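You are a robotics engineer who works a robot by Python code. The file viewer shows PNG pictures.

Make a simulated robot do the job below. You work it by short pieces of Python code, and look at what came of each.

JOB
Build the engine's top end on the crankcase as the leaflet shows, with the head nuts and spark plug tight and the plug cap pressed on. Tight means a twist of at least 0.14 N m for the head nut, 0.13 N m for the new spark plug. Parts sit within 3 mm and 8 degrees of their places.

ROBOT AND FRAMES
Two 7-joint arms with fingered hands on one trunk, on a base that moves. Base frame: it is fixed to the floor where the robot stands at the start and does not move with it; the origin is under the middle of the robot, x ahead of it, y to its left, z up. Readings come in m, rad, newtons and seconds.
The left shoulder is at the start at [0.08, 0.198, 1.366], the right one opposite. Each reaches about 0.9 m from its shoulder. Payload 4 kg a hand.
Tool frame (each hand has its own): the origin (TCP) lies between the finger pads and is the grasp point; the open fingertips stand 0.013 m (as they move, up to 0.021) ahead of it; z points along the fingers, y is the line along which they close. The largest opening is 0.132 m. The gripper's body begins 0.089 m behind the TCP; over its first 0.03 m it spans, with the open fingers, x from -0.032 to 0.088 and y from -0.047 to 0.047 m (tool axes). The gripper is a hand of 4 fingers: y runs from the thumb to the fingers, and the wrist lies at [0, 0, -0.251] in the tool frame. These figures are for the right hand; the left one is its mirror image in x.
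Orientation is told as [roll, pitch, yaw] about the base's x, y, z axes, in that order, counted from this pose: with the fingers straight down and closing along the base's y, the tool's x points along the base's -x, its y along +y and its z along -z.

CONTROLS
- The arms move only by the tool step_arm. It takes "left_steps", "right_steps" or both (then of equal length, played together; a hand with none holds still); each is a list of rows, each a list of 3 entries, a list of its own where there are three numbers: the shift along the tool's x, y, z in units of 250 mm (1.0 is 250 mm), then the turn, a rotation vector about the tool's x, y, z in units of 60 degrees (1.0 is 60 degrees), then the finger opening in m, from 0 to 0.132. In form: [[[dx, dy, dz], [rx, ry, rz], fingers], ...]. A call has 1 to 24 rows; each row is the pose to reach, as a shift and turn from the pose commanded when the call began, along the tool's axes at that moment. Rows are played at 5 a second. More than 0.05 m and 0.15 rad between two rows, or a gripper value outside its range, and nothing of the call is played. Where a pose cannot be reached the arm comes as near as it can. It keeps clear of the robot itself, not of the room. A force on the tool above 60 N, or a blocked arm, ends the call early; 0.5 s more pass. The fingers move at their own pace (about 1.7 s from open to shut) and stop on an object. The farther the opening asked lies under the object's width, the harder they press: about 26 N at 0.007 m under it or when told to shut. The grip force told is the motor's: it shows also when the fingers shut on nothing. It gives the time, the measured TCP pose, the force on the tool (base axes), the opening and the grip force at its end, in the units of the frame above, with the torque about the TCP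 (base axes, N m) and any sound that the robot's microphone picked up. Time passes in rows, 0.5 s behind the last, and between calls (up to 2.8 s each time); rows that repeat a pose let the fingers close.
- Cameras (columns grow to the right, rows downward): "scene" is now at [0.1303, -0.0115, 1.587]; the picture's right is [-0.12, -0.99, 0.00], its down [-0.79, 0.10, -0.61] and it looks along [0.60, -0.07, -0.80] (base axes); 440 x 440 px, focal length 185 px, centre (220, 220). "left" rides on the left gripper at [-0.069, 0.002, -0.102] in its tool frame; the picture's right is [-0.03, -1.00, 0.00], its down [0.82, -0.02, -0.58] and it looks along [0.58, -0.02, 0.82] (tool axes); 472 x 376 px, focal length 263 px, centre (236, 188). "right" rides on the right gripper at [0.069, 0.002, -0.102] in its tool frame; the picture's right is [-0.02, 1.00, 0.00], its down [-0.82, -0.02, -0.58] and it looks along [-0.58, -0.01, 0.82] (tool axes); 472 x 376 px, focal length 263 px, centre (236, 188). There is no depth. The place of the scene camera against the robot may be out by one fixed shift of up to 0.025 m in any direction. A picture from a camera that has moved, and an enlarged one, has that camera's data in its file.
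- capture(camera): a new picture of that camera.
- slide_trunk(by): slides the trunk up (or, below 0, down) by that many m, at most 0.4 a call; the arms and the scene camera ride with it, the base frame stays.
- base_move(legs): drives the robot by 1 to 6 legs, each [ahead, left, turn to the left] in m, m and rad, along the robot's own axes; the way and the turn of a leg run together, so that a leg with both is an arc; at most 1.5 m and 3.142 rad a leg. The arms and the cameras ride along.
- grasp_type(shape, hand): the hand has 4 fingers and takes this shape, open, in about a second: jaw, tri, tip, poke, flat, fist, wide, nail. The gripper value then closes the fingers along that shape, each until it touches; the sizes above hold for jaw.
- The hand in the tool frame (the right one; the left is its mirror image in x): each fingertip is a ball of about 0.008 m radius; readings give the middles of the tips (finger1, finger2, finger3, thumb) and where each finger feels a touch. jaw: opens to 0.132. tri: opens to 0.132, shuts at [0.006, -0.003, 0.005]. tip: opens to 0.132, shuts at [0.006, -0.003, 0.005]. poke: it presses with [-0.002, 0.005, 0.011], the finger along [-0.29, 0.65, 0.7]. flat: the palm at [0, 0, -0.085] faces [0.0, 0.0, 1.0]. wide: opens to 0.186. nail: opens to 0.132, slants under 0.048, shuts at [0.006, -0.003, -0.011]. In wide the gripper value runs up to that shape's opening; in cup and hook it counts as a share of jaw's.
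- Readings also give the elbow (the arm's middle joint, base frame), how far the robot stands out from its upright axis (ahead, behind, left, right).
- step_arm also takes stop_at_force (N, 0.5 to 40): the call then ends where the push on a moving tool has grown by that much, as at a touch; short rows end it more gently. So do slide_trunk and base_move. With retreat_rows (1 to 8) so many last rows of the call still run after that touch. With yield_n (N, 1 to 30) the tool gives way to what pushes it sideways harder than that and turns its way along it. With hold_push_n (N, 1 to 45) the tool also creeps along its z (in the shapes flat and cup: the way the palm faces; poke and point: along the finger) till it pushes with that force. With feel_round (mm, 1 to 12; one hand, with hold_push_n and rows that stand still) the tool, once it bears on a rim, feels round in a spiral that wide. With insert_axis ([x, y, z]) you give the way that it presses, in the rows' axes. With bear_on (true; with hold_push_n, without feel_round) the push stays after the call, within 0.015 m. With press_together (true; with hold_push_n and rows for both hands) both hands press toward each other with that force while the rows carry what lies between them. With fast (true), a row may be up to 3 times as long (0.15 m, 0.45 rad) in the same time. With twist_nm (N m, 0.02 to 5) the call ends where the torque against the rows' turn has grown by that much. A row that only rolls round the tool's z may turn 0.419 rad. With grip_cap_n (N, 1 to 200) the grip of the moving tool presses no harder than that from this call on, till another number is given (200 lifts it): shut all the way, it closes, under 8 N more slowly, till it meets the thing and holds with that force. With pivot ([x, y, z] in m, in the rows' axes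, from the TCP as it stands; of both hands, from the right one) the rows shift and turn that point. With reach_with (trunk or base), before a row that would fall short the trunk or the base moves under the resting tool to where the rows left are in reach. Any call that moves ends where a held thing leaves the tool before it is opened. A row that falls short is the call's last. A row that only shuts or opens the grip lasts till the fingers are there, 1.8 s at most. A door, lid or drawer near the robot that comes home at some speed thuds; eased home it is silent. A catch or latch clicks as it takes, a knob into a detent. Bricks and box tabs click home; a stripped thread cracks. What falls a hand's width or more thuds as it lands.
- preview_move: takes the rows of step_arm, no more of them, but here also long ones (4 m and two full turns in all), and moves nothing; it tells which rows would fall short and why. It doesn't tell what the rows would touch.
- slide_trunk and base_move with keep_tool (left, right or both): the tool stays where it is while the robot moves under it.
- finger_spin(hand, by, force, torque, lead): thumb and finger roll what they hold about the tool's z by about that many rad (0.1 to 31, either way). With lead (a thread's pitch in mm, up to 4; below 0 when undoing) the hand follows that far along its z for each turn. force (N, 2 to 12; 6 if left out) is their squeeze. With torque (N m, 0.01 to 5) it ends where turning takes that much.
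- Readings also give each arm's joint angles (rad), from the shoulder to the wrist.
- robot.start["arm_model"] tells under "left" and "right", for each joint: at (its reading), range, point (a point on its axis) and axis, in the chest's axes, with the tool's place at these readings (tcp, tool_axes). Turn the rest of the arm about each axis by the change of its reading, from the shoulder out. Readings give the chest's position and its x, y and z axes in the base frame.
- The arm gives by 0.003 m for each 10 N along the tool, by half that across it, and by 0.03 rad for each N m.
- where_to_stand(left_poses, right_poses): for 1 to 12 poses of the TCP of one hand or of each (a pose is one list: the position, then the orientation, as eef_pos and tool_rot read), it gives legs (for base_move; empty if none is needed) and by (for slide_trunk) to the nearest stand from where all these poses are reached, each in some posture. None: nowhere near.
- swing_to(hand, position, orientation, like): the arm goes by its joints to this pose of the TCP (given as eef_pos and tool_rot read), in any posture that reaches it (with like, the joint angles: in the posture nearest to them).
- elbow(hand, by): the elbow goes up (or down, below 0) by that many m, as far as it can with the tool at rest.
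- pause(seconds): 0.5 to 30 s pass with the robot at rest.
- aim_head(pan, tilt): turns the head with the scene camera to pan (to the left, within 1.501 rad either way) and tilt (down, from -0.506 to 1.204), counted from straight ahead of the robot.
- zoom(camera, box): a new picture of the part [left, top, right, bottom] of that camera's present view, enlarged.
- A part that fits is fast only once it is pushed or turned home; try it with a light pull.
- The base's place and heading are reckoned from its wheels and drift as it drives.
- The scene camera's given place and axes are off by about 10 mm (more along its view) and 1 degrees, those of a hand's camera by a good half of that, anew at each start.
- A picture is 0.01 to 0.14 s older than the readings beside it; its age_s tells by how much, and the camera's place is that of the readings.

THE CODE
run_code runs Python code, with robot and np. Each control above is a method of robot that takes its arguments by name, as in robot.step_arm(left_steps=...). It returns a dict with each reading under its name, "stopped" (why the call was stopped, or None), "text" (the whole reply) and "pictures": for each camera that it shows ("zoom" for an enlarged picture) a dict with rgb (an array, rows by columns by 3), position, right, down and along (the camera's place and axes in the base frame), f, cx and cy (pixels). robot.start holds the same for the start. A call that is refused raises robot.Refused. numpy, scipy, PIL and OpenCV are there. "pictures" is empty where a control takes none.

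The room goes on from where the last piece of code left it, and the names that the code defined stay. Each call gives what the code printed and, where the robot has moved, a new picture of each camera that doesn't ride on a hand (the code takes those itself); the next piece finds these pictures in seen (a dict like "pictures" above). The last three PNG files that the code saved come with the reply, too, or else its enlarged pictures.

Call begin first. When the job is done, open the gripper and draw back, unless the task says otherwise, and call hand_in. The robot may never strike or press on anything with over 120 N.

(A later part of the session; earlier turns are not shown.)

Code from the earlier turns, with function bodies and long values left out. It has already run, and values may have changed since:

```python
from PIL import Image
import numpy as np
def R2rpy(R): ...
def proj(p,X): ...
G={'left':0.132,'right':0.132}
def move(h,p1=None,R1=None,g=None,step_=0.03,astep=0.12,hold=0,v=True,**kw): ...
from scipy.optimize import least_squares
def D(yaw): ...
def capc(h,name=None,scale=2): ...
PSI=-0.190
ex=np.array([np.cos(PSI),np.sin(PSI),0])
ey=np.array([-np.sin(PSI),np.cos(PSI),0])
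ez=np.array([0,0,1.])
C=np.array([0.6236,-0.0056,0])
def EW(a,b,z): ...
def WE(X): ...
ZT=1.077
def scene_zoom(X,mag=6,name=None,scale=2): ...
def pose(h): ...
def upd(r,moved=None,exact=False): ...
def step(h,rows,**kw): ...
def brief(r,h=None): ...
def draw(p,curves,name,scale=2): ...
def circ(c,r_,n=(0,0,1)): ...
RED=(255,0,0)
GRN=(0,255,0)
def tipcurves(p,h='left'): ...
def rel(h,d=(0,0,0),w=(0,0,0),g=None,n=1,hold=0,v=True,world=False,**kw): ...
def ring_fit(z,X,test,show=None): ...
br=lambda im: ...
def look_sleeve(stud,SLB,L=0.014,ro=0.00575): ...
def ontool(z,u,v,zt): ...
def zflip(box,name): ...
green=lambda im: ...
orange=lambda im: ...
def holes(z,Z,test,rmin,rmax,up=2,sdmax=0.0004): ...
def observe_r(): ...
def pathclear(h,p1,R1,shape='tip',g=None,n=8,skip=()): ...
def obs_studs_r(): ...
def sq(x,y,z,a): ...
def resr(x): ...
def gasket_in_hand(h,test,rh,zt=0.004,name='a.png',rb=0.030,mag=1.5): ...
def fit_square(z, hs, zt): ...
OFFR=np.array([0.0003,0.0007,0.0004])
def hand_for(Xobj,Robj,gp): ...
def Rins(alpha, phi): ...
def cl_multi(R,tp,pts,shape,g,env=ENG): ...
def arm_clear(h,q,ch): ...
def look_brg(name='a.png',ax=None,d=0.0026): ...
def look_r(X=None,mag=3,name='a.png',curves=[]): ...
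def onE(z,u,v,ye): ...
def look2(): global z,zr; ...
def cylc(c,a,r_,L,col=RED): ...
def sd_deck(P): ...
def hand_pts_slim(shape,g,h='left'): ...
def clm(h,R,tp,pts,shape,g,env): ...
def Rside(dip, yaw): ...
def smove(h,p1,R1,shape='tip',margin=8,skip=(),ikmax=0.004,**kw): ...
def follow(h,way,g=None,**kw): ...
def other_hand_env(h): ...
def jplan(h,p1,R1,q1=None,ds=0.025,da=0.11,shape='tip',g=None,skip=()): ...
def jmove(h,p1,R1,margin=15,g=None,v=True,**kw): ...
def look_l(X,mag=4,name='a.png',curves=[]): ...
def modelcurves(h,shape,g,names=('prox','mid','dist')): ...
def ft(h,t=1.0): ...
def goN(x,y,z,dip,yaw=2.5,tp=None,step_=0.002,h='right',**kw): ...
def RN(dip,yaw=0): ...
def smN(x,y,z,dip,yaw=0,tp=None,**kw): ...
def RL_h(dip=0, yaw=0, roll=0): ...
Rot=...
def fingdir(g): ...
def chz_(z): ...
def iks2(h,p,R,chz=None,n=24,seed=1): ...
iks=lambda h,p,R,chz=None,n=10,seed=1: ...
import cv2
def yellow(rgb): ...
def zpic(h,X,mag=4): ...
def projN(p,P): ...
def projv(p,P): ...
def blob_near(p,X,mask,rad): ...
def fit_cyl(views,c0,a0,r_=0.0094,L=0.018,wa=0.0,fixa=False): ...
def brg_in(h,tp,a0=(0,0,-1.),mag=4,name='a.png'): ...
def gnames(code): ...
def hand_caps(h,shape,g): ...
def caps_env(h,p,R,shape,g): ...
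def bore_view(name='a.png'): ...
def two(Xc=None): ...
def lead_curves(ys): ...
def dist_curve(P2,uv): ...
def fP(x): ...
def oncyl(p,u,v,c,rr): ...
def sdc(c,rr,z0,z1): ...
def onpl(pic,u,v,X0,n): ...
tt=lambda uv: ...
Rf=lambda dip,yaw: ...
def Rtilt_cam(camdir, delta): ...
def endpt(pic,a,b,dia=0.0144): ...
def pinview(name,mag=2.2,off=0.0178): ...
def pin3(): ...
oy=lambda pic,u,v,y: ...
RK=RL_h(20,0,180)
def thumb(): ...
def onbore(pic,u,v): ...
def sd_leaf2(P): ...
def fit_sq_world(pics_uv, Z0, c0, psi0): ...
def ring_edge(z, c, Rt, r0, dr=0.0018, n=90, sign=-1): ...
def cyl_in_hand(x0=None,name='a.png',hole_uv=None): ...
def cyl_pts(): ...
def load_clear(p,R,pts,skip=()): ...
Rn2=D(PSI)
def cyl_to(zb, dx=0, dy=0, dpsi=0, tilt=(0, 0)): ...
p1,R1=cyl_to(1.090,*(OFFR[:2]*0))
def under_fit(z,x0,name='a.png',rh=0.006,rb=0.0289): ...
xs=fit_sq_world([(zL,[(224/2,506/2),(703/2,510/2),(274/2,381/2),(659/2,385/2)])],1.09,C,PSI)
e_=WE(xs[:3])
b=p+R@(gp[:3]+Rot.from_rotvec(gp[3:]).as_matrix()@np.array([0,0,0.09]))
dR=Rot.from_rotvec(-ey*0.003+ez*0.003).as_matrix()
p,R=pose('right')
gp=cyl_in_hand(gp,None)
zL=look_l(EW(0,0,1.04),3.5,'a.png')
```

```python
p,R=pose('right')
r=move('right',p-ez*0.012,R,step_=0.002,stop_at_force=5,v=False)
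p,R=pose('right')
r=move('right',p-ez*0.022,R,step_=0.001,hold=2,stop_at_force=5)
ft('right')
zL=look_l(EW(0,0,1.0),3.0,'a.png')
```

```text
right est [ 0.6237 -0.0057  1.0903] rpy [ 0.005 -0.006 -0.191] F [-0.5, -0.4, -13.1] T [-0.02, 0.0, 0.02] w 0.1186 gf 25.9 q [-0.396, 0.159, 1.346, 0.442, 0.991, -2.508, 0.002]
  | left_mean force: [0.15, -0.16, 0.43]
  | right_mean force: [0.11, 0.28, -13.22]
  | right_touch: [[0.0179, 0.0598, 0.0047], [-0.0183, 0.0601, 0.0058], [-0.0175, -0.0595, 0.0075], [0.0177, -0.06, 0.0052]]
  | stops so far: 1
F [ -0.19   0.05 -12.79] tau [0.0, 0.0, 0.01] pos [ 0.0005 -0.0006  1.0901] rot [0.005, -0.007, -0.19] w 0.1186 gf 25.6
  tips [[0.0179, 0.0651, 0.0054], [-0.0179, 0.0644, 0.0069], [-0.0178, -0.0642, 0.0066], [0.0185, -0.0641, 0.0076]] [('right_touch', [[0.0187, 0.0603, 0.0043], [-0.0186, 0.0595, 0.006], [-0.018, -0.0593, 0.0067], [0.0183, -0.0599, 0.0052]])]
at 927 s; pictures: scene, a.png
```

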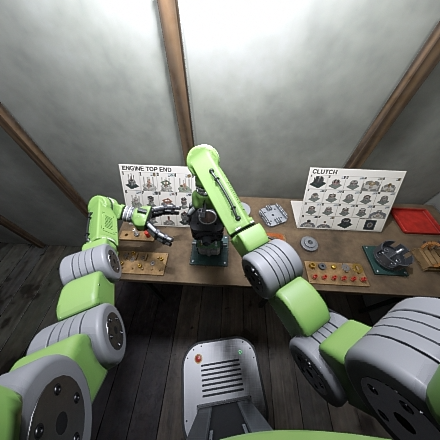

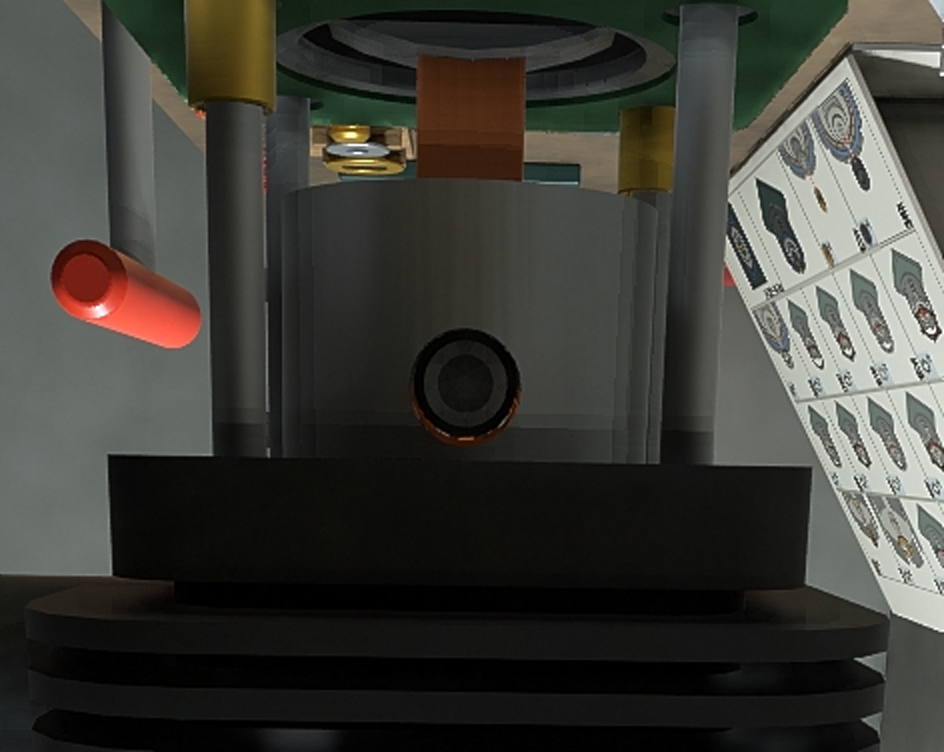

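```python
r=smove('left',EW(0,0.14,0.992),RK,'tip',margin=15,g=0.132,v=False)
p,R=pose('right')
r=move('right',p-ez*0.040,R,step_=0.002,hold=1,stop_at_force=5)
zL=look_l(EW(0,0,0.965),3.0,'a.png')
p,R=pose('right')
r=move('right',p-ez*0.022,R,step_=0.001,hold=2,stop_at_force=7)
ft('right')
zL=look_l(EW(0,0,0.965),3.0,'b.png')
```

```text
right est [ 0.6236 -0.006   1.051 ] rpy [ 0.005 -0.007 -0.191] F [1.1, 0.4, -11.9] T [0.02, -0.03, -0.06] w 0.1185 gf 25.9 q [-0.394, 0.122, 1.255, 0.517, 0.913, -2.403, -0.075]
  | right_touch: [[0.0185, 0.0598, 0.0044], [-0.0182, 0.0605, 0.005], [-0.0184, -0.0599, 0.0074], [0.0173, -0.0602, 0.0057]]
  | stops so far: 1
right est [ 0.6243 -0.0069  1.0457] rpy [ 0.001 -0.007 -0.19 ] F [-0.6, 1.0, -10.9] T [-0.03, -0.05, 0.0] w 0.1186 gf 25.3 q [-0.396, 0.127, 1.237, 0.518, 0.899, -2.389, -0.086]
STOPPED: stopped in row 9 (right hand): the force on the tool changed by as much as was asked; the commanded pose now lies on the row's line, as far along as the tool got
  | right_touch: [[0.0179, 0.0594, 0.0038], [-0.0175, 0.0605, 0.0051], [-0.0176, -0.059, 0.0074], [0.018, -0.0599, 0.0039]]
  | stops so far: 1
  | stopped in row 9 (right hand): the force on the tool changed by as much as was asked; the commanded pose now lies on the row's line, as far along as the tool got
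F [ -0.68   0.27 -10.26] tau [-0.1, -0.07, -0.03] pos [ 0.0006 -0.0009  1.0456] rot [0.0, -0.007, -0.19] w 0.1186 gf 25.9
  tips [[0.0179, 0.0651, 0.0054], [-0.0179, 0.0644, 0.0069], [-0.0178, -0.0642, 0.0066], [0.0177, -0.0645, 0.0069]] [('right_touch', [[0.0181, 0.0599, 0.0043], [-0.0195, 0.0607, 0.0055], [-0.018, -0.0602, 0.0073], [0.0184, -0.0606, 0.0049]])]
at 936 s; pictures: scene, a.png, b.png
```

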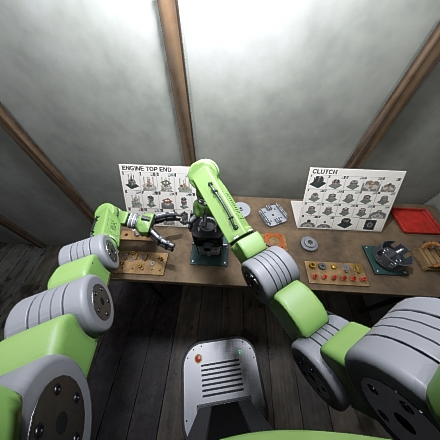

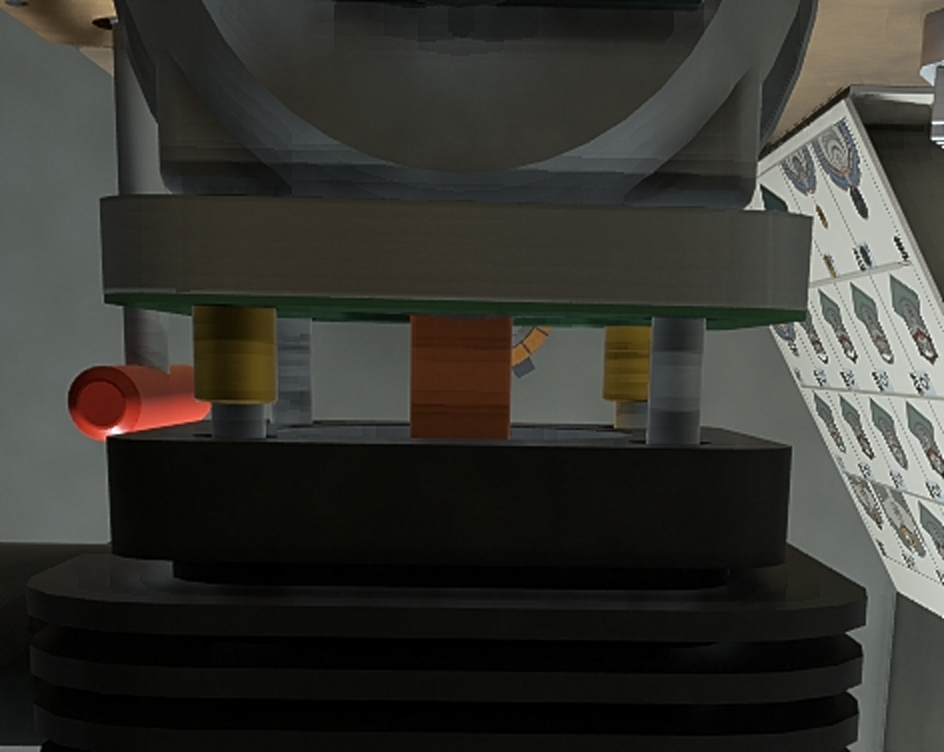

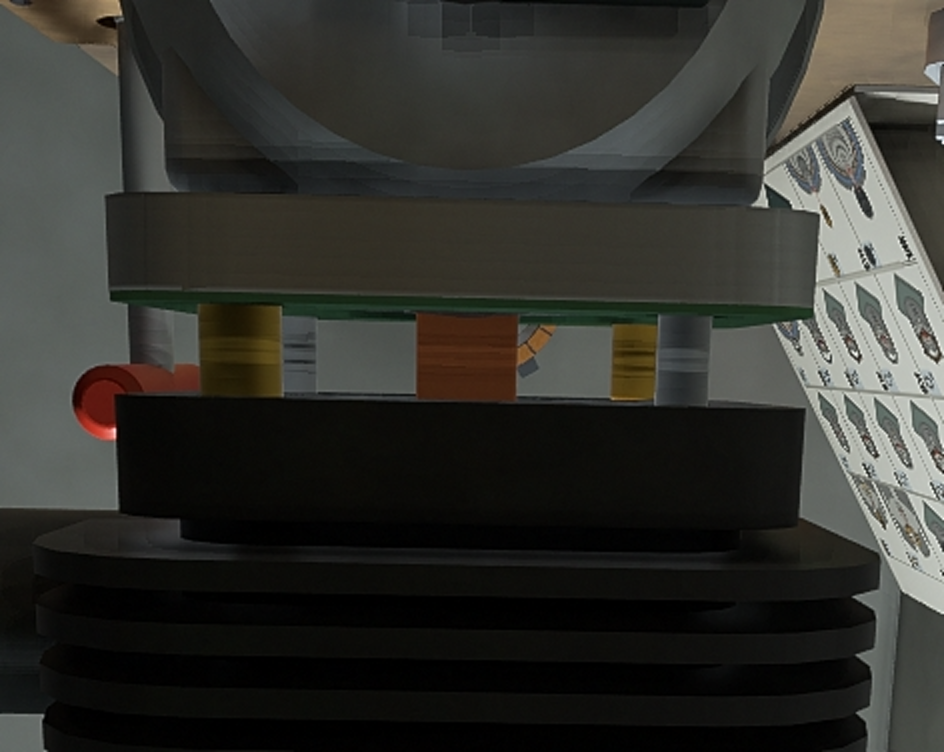

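```python
def wiggle(h,rad,dz,n=16,yaw=0.0,turns=1,**kw):
    p0,Rs=pose(h);way=[]
    for k in range(1,n+1):
        a=2*np.pi*turns*k/n;rr=rad*min(1,k/3,(n-k)/2)
        way.append((p0+rr*(np.cos(a)*ey-np.sin(a)*ex)-ez*dz*k/n,Rot.from_rotvec(ez*yaw*np.sin(2*a)).as_matrix()@Rs))
    rows=[[list(map(float,Rs.T@(p-p0)/0.25)),list(map(float,Rot.from_matrix(Rs.T@R).as_rotvec()/(np.pi/3))),float(G[h])] for p,R in way]
    r=step(h,rows,**kw);brief(r,h);return r
r=wiggle('right',0.0012,0.0015,n=16,stop_at_force=12)
ft('right')
zL=look_l(EW(0,0,0.965),3.0,'b.png')
```

```text
right est [ 0.6234 -0.0069  1.0443] rpy [ 0.    -0.008 -0.19 ] F [0.1, 1.7, -6.7] T [-0.09, -0.14, -0.02] w 0.1185 gf 25.7 q [-0.398, 0.124, 1.237, 0.52, 0.894, -2.386, -0.087]
  | right_touch: [[0.0179, 0.0598, 0.0042], [-0.0196, 0.0606, 0.004], [-0.0177, -0.0585, 0.0067], [0.0181, -0.0606, 0.0041]]
  | stops so far: 1
F [-0.05  1.33 -7.29] tau [-0.07, -0.13, -0.03] pos [-0.001  -0.002   1.0446] rot [0.002, -0.009, -0.191] w 0.1185 gf 25.9
  tips [[0.0179, 0.0651, 0.0054], [-0.0179, 0.0644, 0.0069], [-0.0178, -0.0642, 0.0066], [0.0174, -0.0633, 0.0063]] [('right_touch', [[0.0178, 0.0595, 0.0035], [-0.019, 0.0606, 0.0041], [-0.0179, -0.0597, 0.0067], [0.0176, -0.0599, 0.004]])]
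at 940 s; pictures: scene, b.png
```

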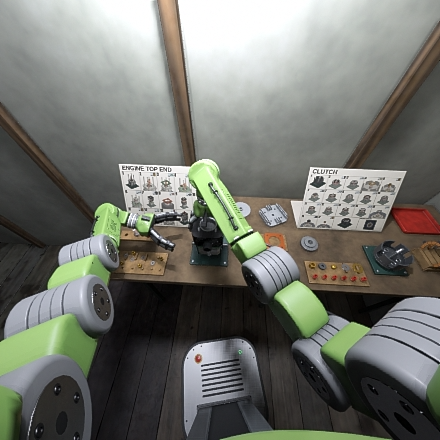

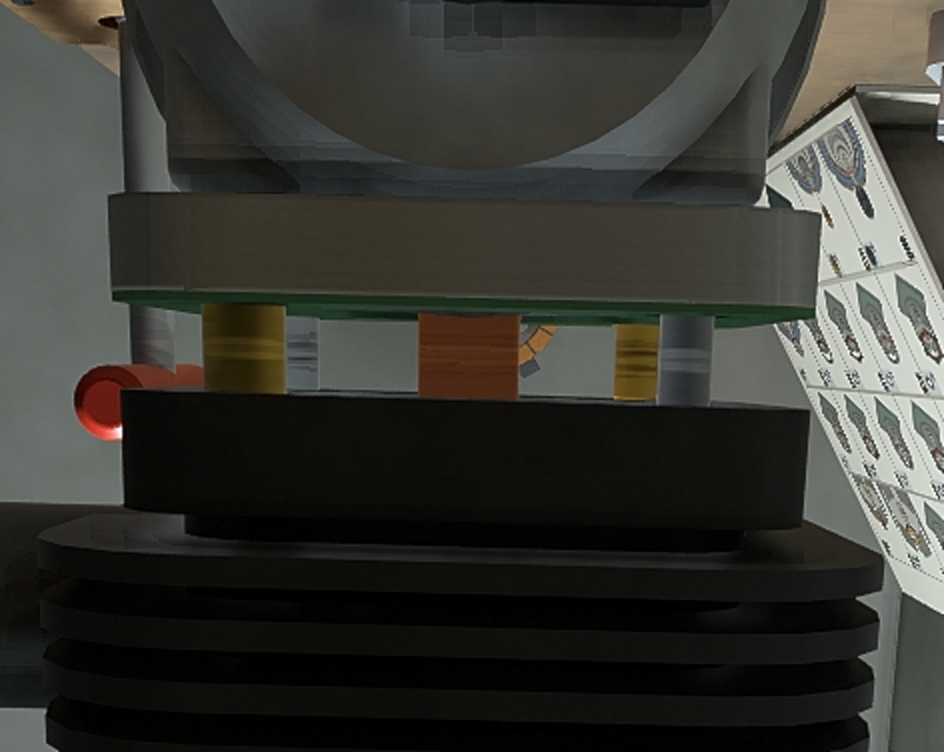

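```python
p,R=pose('right')
r=move('right',p+ez*0.007+ey*0.001,R,step_=0.002,hold=2)
ft('right')
gp=cyl_in_hand(gp,None)
def cyl_bottom():
    p,R=pose('right');Rg=R@Rot.from_rotvec(gp[3:]).as_matrix();b=p+R@gp[:3]+Rg@np.array([0,0,0.09])
    w=Rot.from_matrix(Rg@D(PSI).T).as_rotvec();print('bottom',np.round(WE(b),4),'rot(ex,ey,ez)',np.round([w@ex,w@ey,w[2]],4));return b,Rg
cyl_bottom()
def bright(z,k=2.0):
    zz=dict(z);zz['rgb']=np.clip(255*(np.asarray(z['rgb']).astype(np.float32)/255)**(1/k),0,255);return zz
z=zpic('left',EW(0.031,-0.031,0.968),10);draw(bright(z),[],'a.png')
z=zpic('left',EW(-0.031,0.031,0.968),10);draw(bright(z),[],'b.png')
```

```text
right est [ 0.6237 -0.0057  1.0516] rpy [ 0.001 -0.008 -0.19 ] F [-1.0, -0.3, -13.8] T [0.01, -0.06, -0.04] w 0.1185 gf 26.0 q [-0.396, 0.131, 1.253, 0.506, 0.908, -2.4, -0.077]
  | left_mean force: [-0.56, 0.38, 0.18]
  | right_mean force: [-0.27, 0.06, -12.69]
  | right_touch: [[0.0179, 0.0598, 0.0042], [-0.0174, 0.0609, 0.0046], [-0.0182, -0.0586, 0.0068], [0.0183, -0.0601, 0.0035]]
  | stops so far: 1
F [ -1.01  -0.08 -13.08] tau [-0.04, -0.04, 0.01] pos [0.0011 0.0012 1.0523] rot [0.003, -0.006, -0.189] w 0.1185 gf 25.9
  tips [[0.0179, 0.0651, 0.0054], [-0.0179, 0.0644, 0.0069], [-0.0178, -0.0642, 0.0066], [0.0174, -0.0633, 0.0063]] [('right_touch', [[0.0178, 0.0602, 0.0043], [-0.0178, 0.0611, 0.0053], [-0.0182, -0.0589, 0.0074], [0.0179, -0.0599, 0.0029]])]
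in hand [ 0.0001  0.0007 -0.0122  0.0148  0.0136 -0.0071] n [90, 18, 26, 15, 14] rms 0.079
bottom [-0.0002 -0.0001  0.974 ] rot(ex,ey,ez) [-0.0128  0.0067  0.0073]
at 943 s; pictures: scene, a.png, b.png
```

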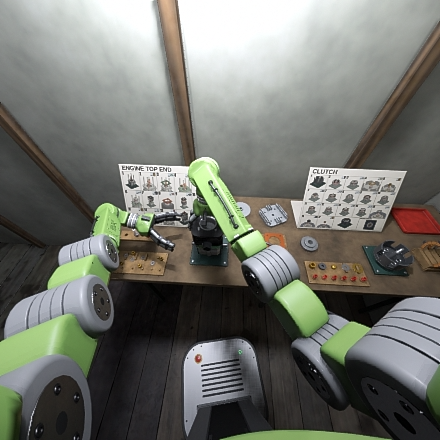

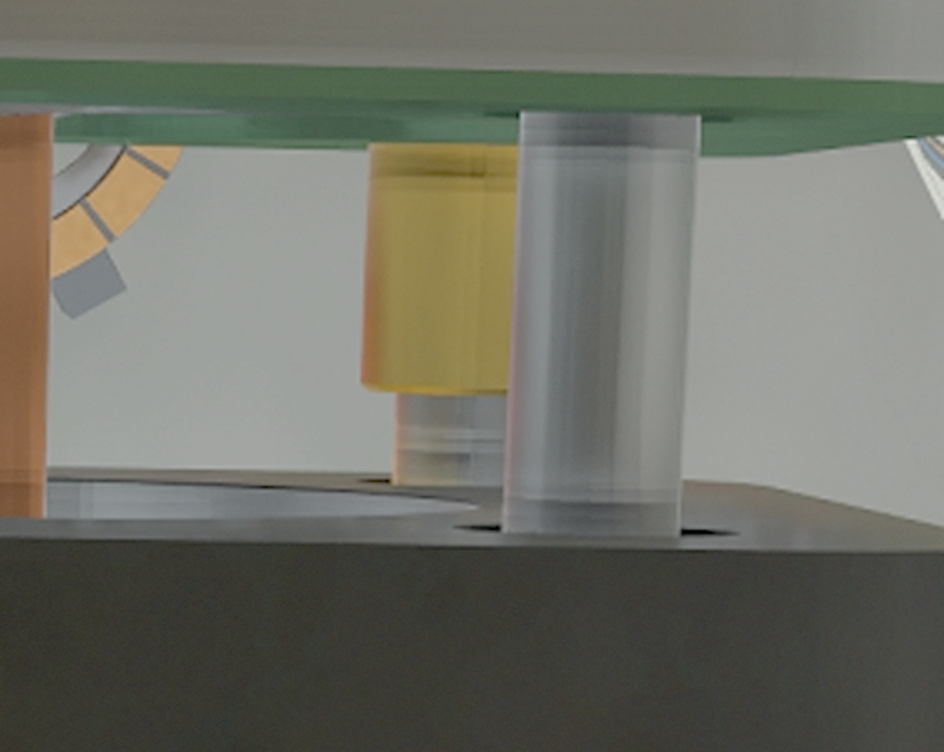

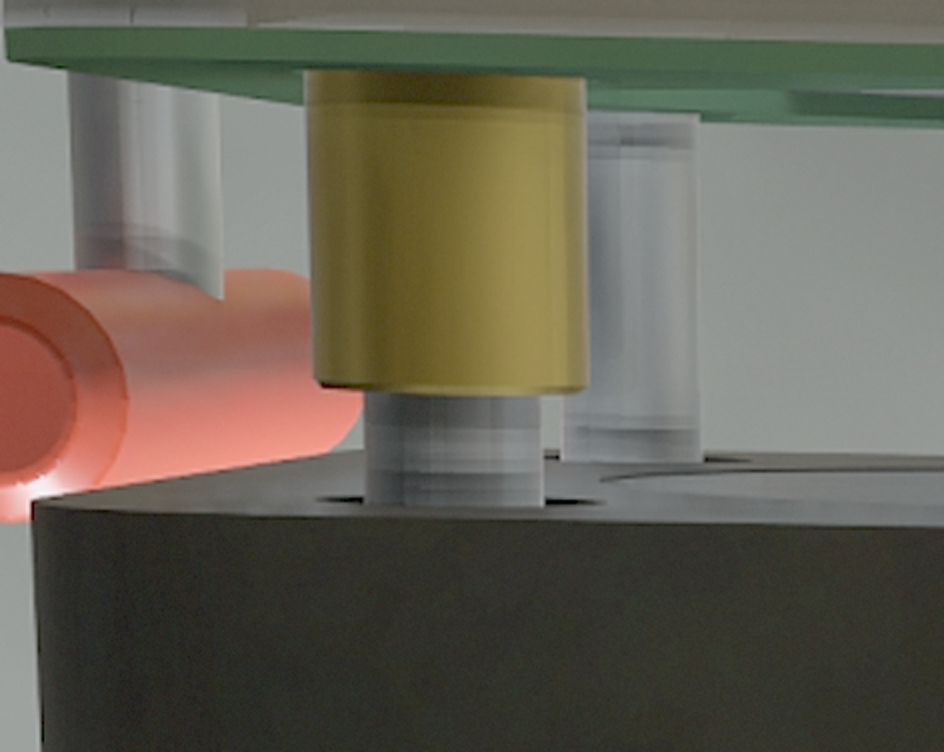

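```python
p,R=pose('right')
pv=p-ez*0.0
dR=Rot.from_rotvec(ex*0.006-ey*0.002).as_matrix()
r=move('right',p,dR@R,hold=1,v=False)
ft('right',0.6)
p,R=pose('right')
r=move('right',p-ez*0.022,R,step_=0.001,hold=2,stop_at_force=8)
ft('right')
zL=zpic('left',EW(0,0,0.965),3.0);draw(bright(zL,1.5),[],'b.png')
```

```text
F [ -1.16  -0.47 -12.7 ] tau [-0.01, -0.05, -0.02] pos [0.0011 0.0012 1.0523] rot [0.003, -0.006, -0.189] w 0.1185 gf 25.5
  tips [[0.0179, 0.0651, 0.0054], [-0.0179, 0.0644, 0.0069], [-0.0178, -0.0642, 0.0066], [0.0174, -0.0633, 0.0063]] [('right_touch', [[0.018, 0.0603, 0.0043], [-0.0182, 0.0615, 0.0049], [-0.0183, -0.0587, 0.0066], [0.0179, -0.0597, 0.0036]])]
right est [ 0.6294 -0.007   1.0413] rpy [ 0.009 -0.025 -0.186] F [11.0, -2.3, -14.7] T [0.01, -0.23, 0.1] w 0.1115 gf 26.0 q [-0.393, 0.131, 1.215, 0.536, 0.867, -2.351, -0.12]
STOPPED: stopped in row 19 (right hand): the force on the tool passed its limit at 115 N (the readings are from after the stop); the commanded pose is now the measured one
  | stops so far: 2, the hardest at 115 N
  | stopped in row 19 (right hand): the force on the tool passed its limit at 115 N (the readings are from after the stop); the commanded pose is now the measured one
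F [ 7.1  -2.41 -6.68] tau [0.15, -0.27, -0.11] pos [0.0074 0.0006 1.0429] rot [0.01, -0.023, -0.186] w 0.1051 gf 19.3
  tips [[0.018, 0.0625, 0.0052], [-0.0187, 0.0628, 0.0044], [-0.0173, -0.0621, 0.0045], [0.0192, -0.0614, 0.0052]] []
at 950 s; hardest force stop 115 N; pictures: scene, b.png
```

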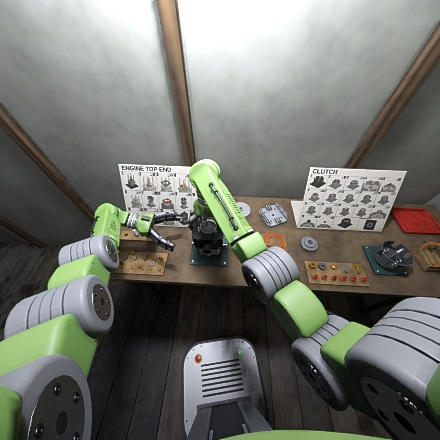

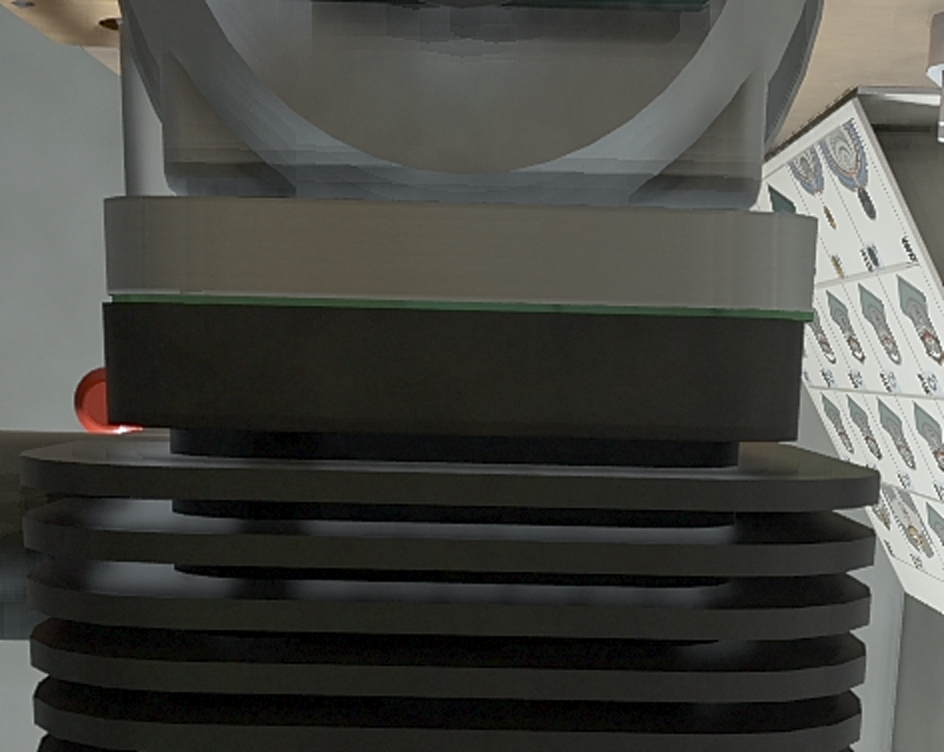

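```python
print(r['text'])
pr=capc('right');draw(bright(pr,1.4),[],'a.png')
z=zpic('left',EW(0,0.06,1.035),3.0);draw(bright(z,1.5),[],'b.png')
scene_zoom(EW(0,0,1.03),5,'c.png')
```

```text
time: 947.8
left_eef_pos: [0.6531, 0.1324, 0.9915]
left_tool_rot: [-0.004, 1.221, 1.372]
left_force: [0.0, -0.3, 0.1]
left_wrist_torque: [0.01, 0.01, 0.0]
left_gripper_width: 0.1311
left_grip_force: 0.1
left_shape: tip
left_fingertips: [[-0.0177, 0.0744, 0.0054], [0.0185, 0.0737, 0.005], [0.0181, -0.0737, 0.004], [-0.0181, -0.0735, 0.0048]]
left_joint angles: [0.304, 0.934, -0.065, 0.326, 1.932, -2.368, -2.803]
left_elbow: [0.4354, 0.2815, 1.2264]
right_eef_pos: [0.6294, -0.007, 1.0414]
right_tool_rot: [0.009, -0.025, -0.186]
right_force: [11.0, -2.3, -14.7]
right_wrist_torque: [0.01, -0.23, 0.1]
right_gripper_width: 0.1115
right_grip_force: 26.0
right_shape: jaw
right_fingertips: [[0.0179, 0.0622, 0.0061], [-0.0179, 0.0623, 0.007], [-0.0181, -0.0622, 0.0059], [0.0183, -0.0624, 0.006]]
right_joint angles: [-0.393, 0.131, 1.215, 0.536, 0.867, -2.351, -0.12]
right_elbow: [0.3368, -0.1238, 1.2354]
right joints allow a turn about the tool's z of: [3.316, -3.316]
trunk travel left (down, up): [-0.816, 0.024]
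robot x, y, heading: [0.0775, 0.0007, -0.0]
stands out: [0.674, 0.275, 0.421, 0.285]
chest position: [0.0874, 0.001, 1.4053]
chest axes: [[1.0, -0.0022, -0.0049], [0.0022, 1.0, -0.0007], [0.0049, 0.0006, 1.0]]
head pan, tilt: [-0.124, 0.92]
stops so far: 2, the hardest at 115 N
stopped in row 19 (right hand): the force on the tool passed its limit at 115 N (the readings are from after the stop); the commanded pose is now the measured one
at 952 s; pictures: a.png, b.png, c.png
```

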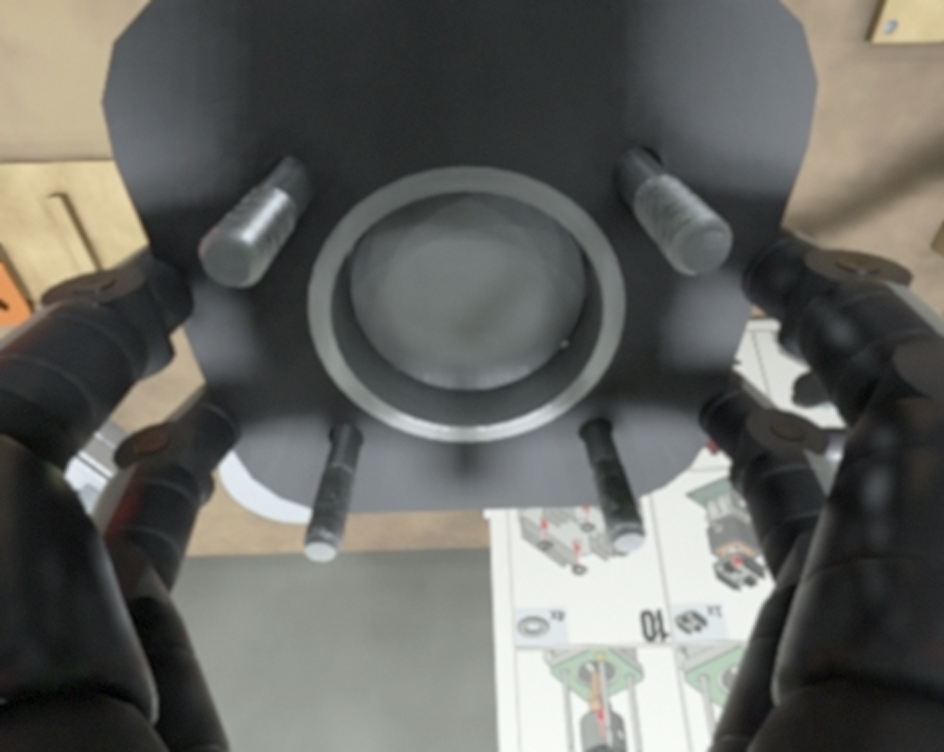

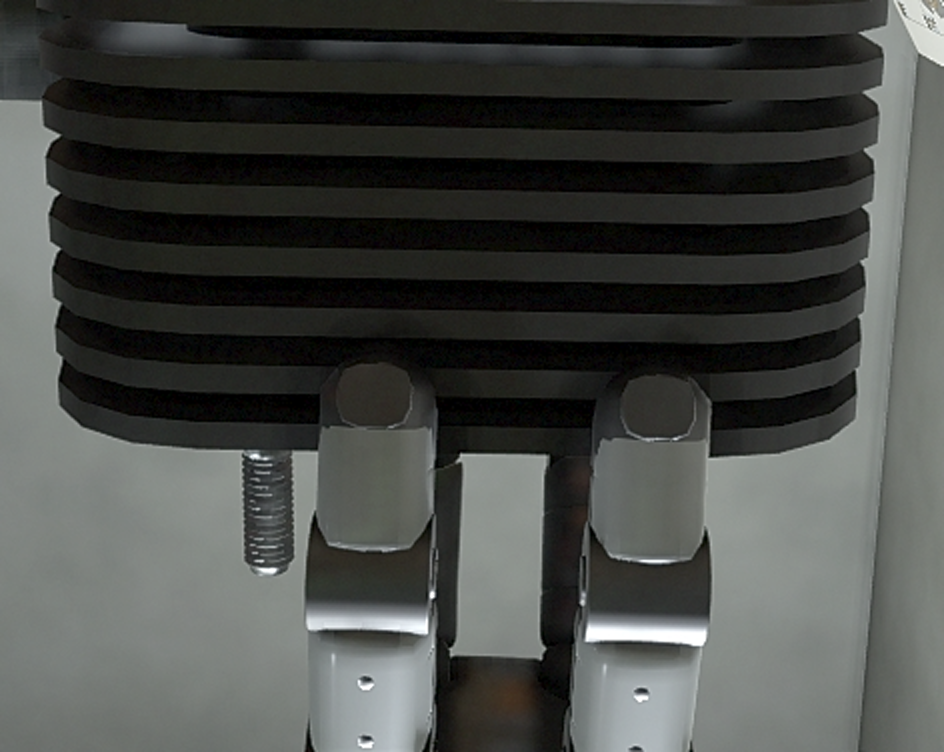

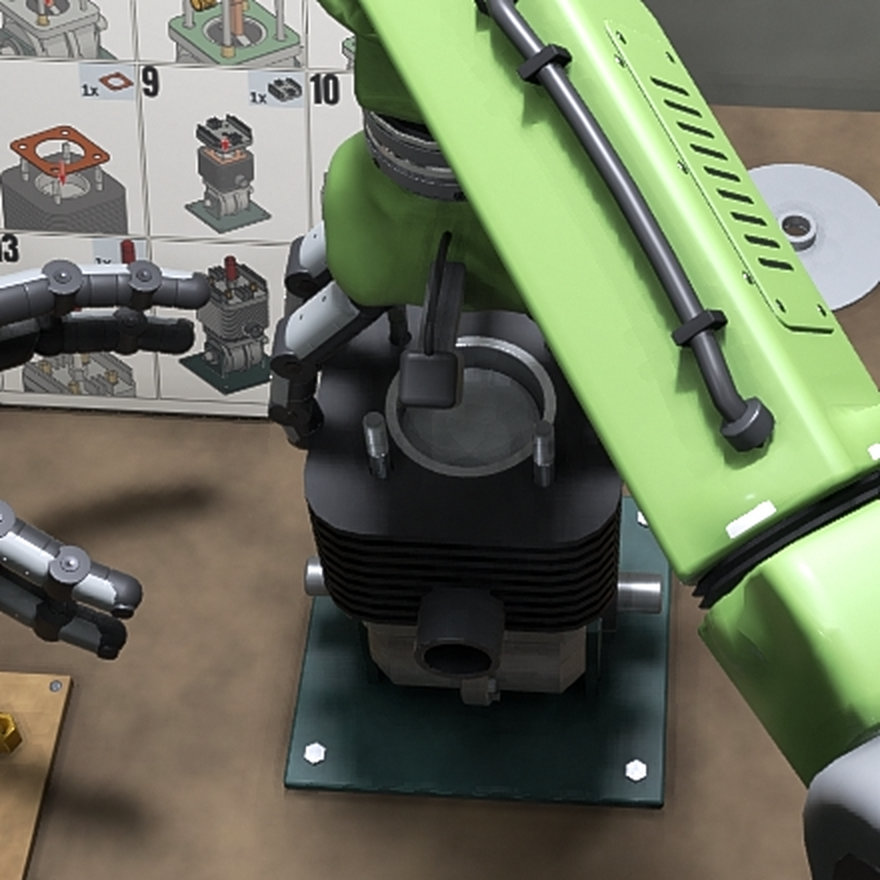

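```python
r=rel('right',g=0.132,hold=3)
r=ft('right')
z=zpic('left',EW(0,0.06,1.035),3.0);draw(bright(z,1.5),[],'b.png')
pr=capc('right');draw(bright(pr,1.4),[],'a.png')
print([l for l in r['text'].split('\n') if 'stops' in l])
```

```text
right est [ 0.6333 -0.0056  1.061 ] rpy [ 0.019 -0.031 -0.183] F [0.6, 0.1, 5.3] T [-0.3, 0.18, -0.01] w 0.0771 gf 0.1 q [-0.393, 0.14, 1.258, 0.515, 0.899, -2.389, -0.099]
STOPPED: stopped in row 1 (right hand): the force on the tool passed its limit at 78 N (the readings are from after the stop); the commanded pose is now the measured one
  | left_mean force: [0.4, -0.65, -0.09]
  | right_mean force: [-8.27, -4.19, 16.16]
  | stops so far: 3, the hardest at 115 N
  | stopped in row 1 (right hand): the force on the tool passed its limit at 78 N (the readings are from after the stop); the commanded pose is now the measured one
F [-3.1   0.88  8.27] tau [-0.3, 0.55, -0.32] pos [0.0001 0.0009 1.0647] rot [0.014, -0.033, -0.187] w 0.0488 gf 0.0
  tips [[0.0178, 0.0231, 0.0099], [-0.0177, 0.0221, 0.0093], [-0.0184, -0.0231, 0.0103], [0.0183, -0.0414, 0.0106]] []
['stops so far: 3, the hardest at 115 N']
at 956 s; hardest force stop 78 N; pictures: scene, b.png, a.png
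```

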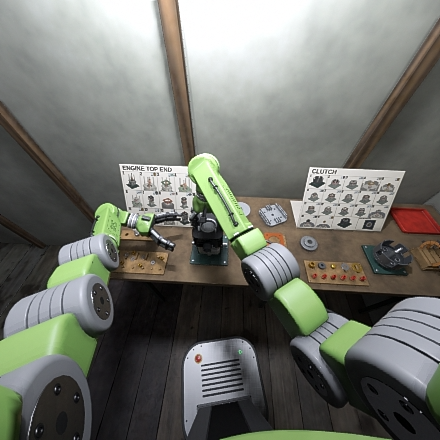

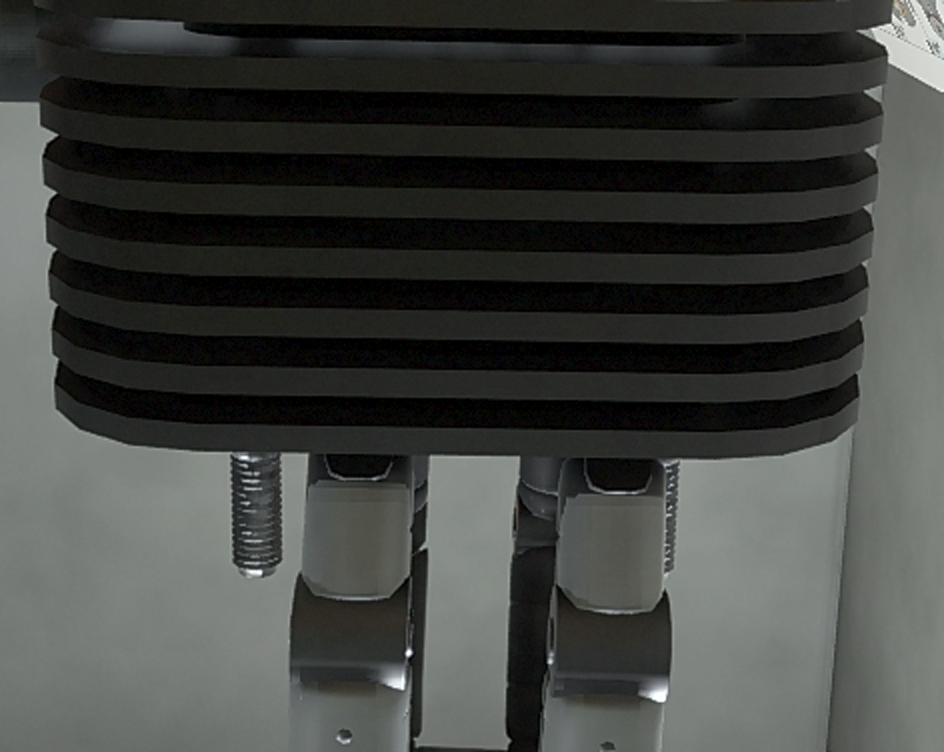

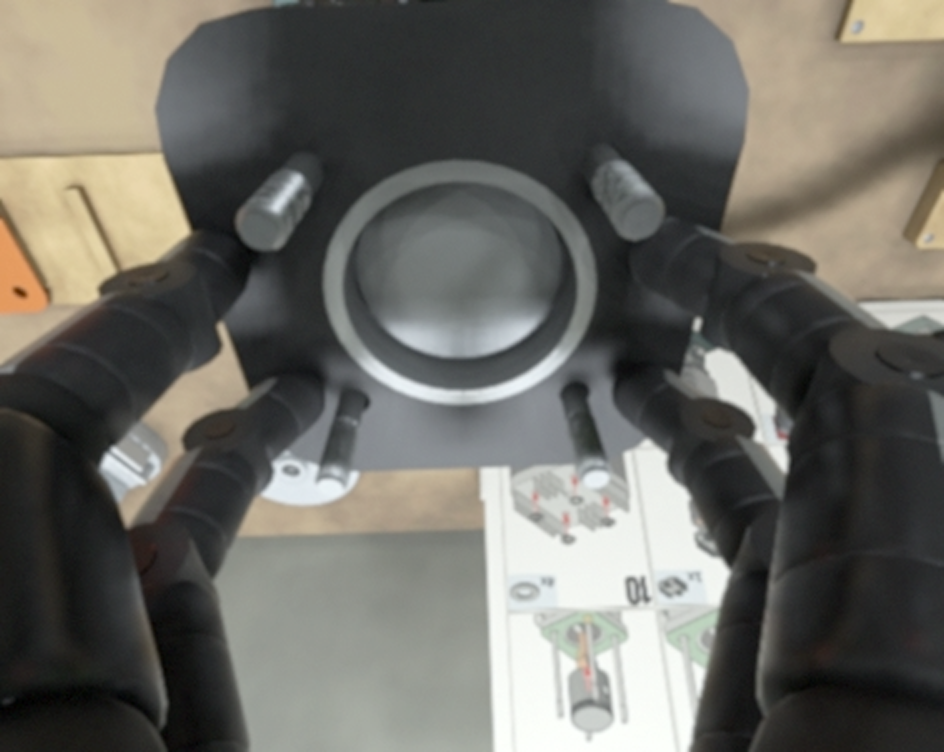

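```python
for k in range(4):
    r=rel('right',d=(0,0,0.045),world=True,n=2,g=0.10)
    if not r['stopped']: break
print(r['text'])
r=ft('right')
pr=capc('right');draw(bright(pr,1.4),[],'a.png')
z=zpic('left',EW(0,0.0,1.0),1.6);draw(bright(z,1.5),[],'b.png')
```

```text
right est [ 0.6295 -0.0053  1.1055] rpy [ 0.018 -0.032 -0.185] F [0.3, -0.3, -0.2] T [0.01, 0.02, 0.0] w 0.0983 gf 0.2 q [-0.389, 0.176, 1.368, 0.422, 0.977, -2.489, -0.026]
  | stops so far: 3, the hardest at 115 N
time: 957.1
left_eef_pos: [0.6501, 0.133, 0.9923]
left_tool_rot: [-0.008, 1.222, 1.372]
left_force: [-0.7, 0.1, 0.4]
left_wrist_torque: [0.0, -0.01, 0.0]
left_gripper_width: 0.1311
left_grip_force: 0.1
left_shape: tip
left_fingertips: [[-0.0177, 0.0744, 0.0054], [0.0185, 0.0737, 0.005], [0.0181, -0.0737, 0.004], [-0.0181, -0.0735, 0.0048]]
left_joint angles: [0.304, 0.916, -0.042, 0.328, 1.939, -2.375, -2.791]
left_elbow: [0.4313, 0.28, 1.2246]
right_eef_pos: [0.6299, -0.0054, 1.1043]
right_tool_rot: [0.023, -0.033, -0.182]
right_force: [0.3, -0.3, -0.2]
right_wrist_torque: [0.01, 0.02, 0.0]
right_gripper_width: 0.0983
right_grip_force: 0.2
right_shape: jaw
right_fingertips: [[0.0174, 0.0576, 0.0042], [-0.0178, 0.0583, 0.0052], [-0.0182, -0.0579, 0.0056], [0.0178, -0.0586, 0.0049]]
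right_joint angles: [-0.389, 0.176, 1.368, 0.422, 0.977, -2.489, -0.026]
right_elbow: [0.3446, -0.1199, 1.2707]
right joints allow a turn about the tool's z of: [3.142, -3.142]
trunk travel left (down, up): [-0.817, 0.023]
robot x, y, heading: [0.0791, 0.0012, 0.001]
stands out: [0.673, 0.275, 0.421, 0.285]
chest position: [0.0842, 0.0027, 1.4069]
chest axes: [[1.0, -0.0021, -0.0031], [0.0021, 1.0, -0.001], [0.0031, 0.001, 1.0]]
head pan, tilt: [-0.124, 0.92]
stops so far: 3, the hardest at 115 N
F [-0.02 -0.17 -0.21] tau [-0.01, 0.01, -0.01] pos [0.0062 0.0014 1.1043] rot [0.023, -0.033, -0.182] w 0.0983 gf 0.1
  tips [[0.0174, 0.0576, 0.0042], [-0.0178, 0.0583, 0.0052], [-0.0182, -0.0579, 0.0056], [0.0178, -0.0586, 0.0049]] []
at 958 s; pictures: scene, a.png, b.png
```

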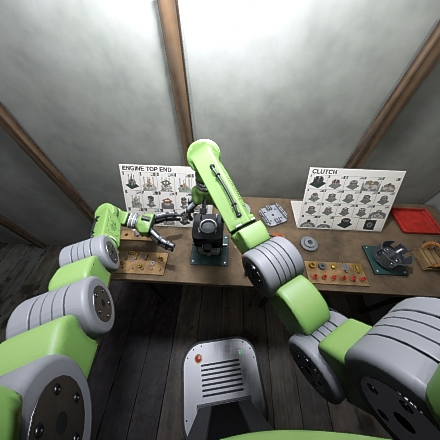

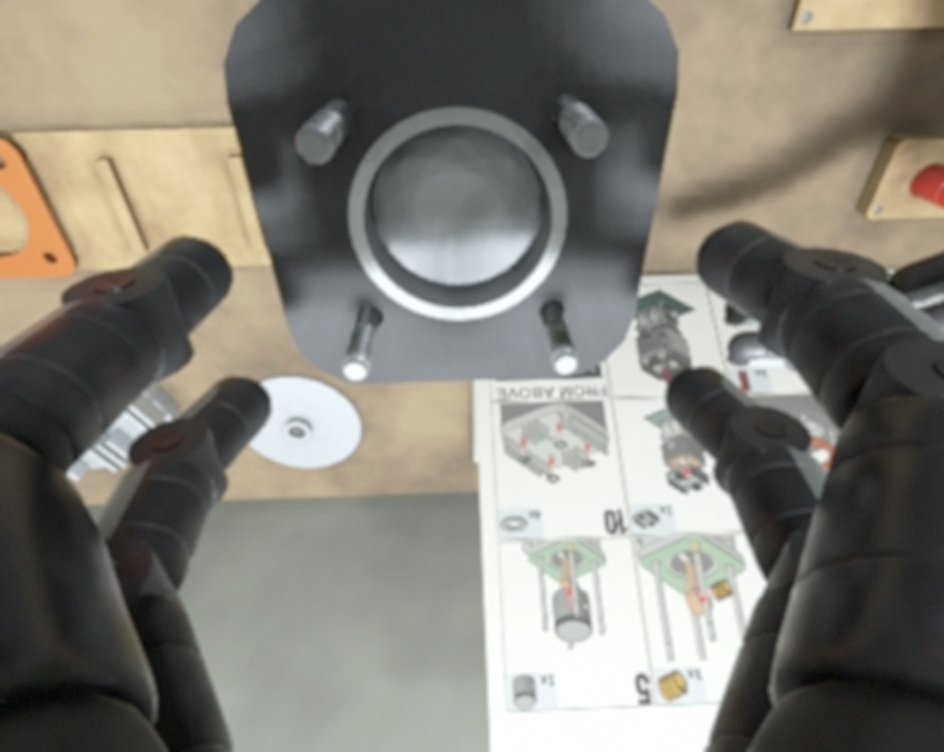

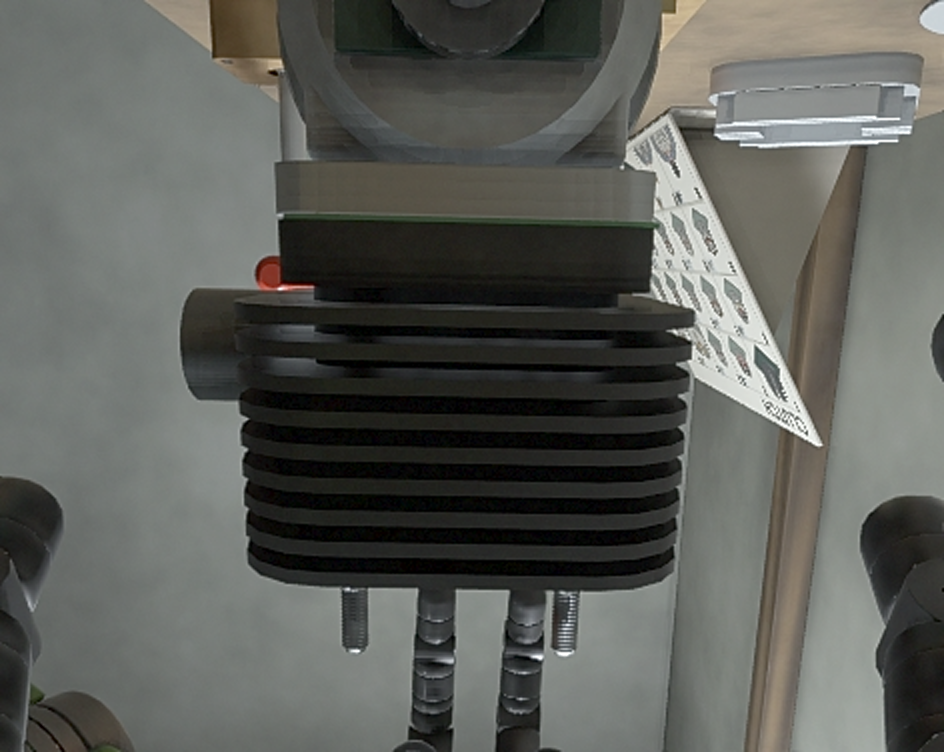

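```python
ims=[]
for k in range(5):
    z=zpic('left',EW(-0.044,0.047,0.958),14);ims.append(np.asarray(z['rgb']).astype(np.float32).mean(2))
    if k==0: draw(bright(z,1.8),[],'a.png')
    r=robot.pause(seconds=0.5);upd(r)
    print([l for l in r['text'].split('\n') if 'sound' in l or 'heard' in l])
for im in ims[1:]:
    a=cv2.phaseCorrelate(ims[0][:150],im[:150])[0];b=cv2.phaseCorrelate(ims[0][215:],im[215:])[0]
    print(np.round(a,2),np.round(b,2),np.abs(im-ims[0]).mean())
z=zpic('left',EW(0.044,0.047,0.958),14);draw(bright(z,1.8),[],'b.png')
```

```text
[]
[]
[]
[]
[]
[-18.25   1.31] [ 1.25 -2.21] 5.657067
[-18.02   1.59] [ 1.42 -2.03] 3.5924337
[ 4.69 -4.96] [ 1.53 -2.85] 5.3251877
[-18.9   0.5] [ 2.82 -0.95] 3.3557372
at 961 s; pictures: scene, a.png, b.png
```

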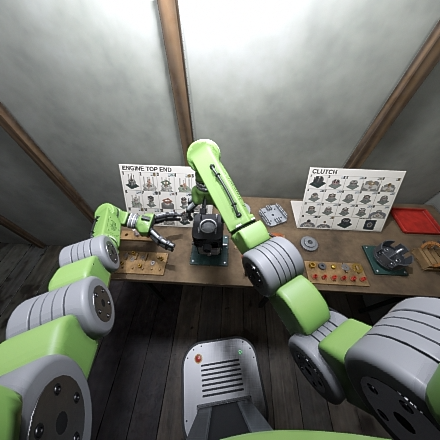

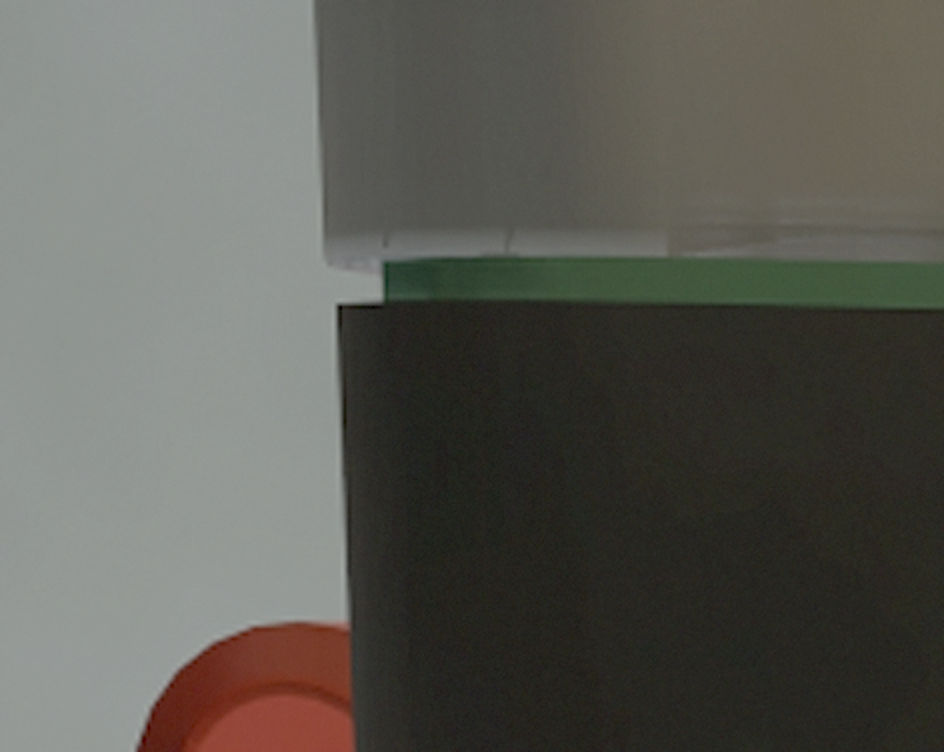

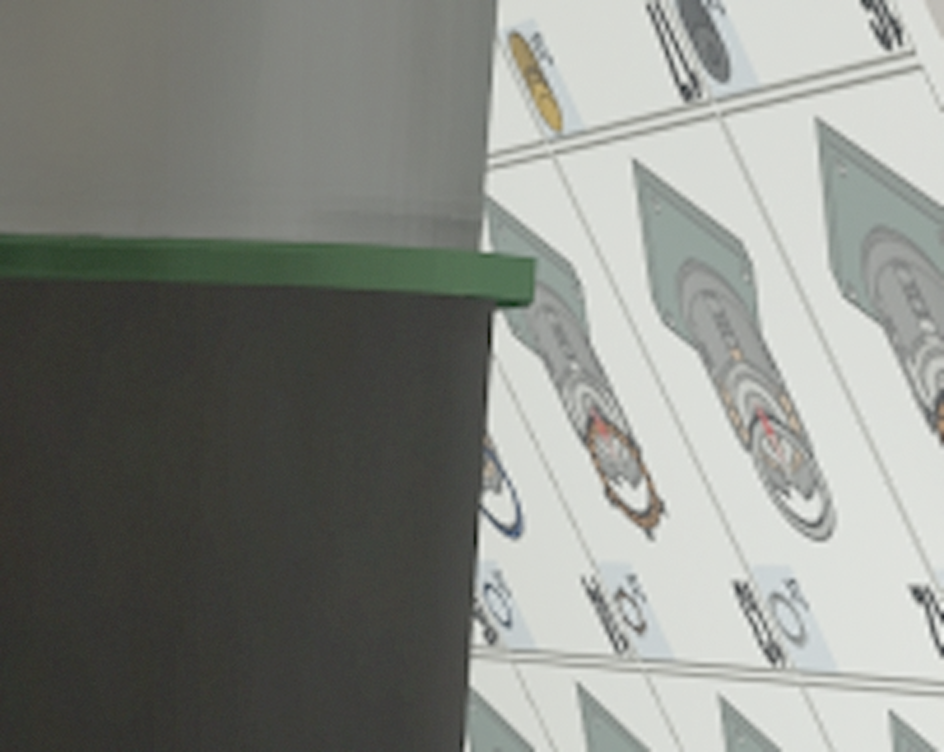

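```python
strip=np.vstack([im[90:190,110:360] for im in ims])
Image.fromarray(np.clip(255*(cv2.resize(strip,None,fx=2,fy=2)/255)**0.55,0,255).astype(np.uint8)).save('a.png')
ims2=[]
for k in range(6):
    z=zpic('left',EW(0.0,0.047,0.958),3.6);ims2.append(np.asarray(bright(z,1.8)['rgb']).astype(np.uint8))
    r=robot.pause(seconds=0.5);upd(r)
Image.fromarray(cv2.resize(np.vstack([im[150:225] for im in ims2]),None,fx=2,fy=2,interpolation=cv2.INTER_CUBIC)).save('b.png')
```

```text
at 964 s; pictures: scene, a.png, b.png
```

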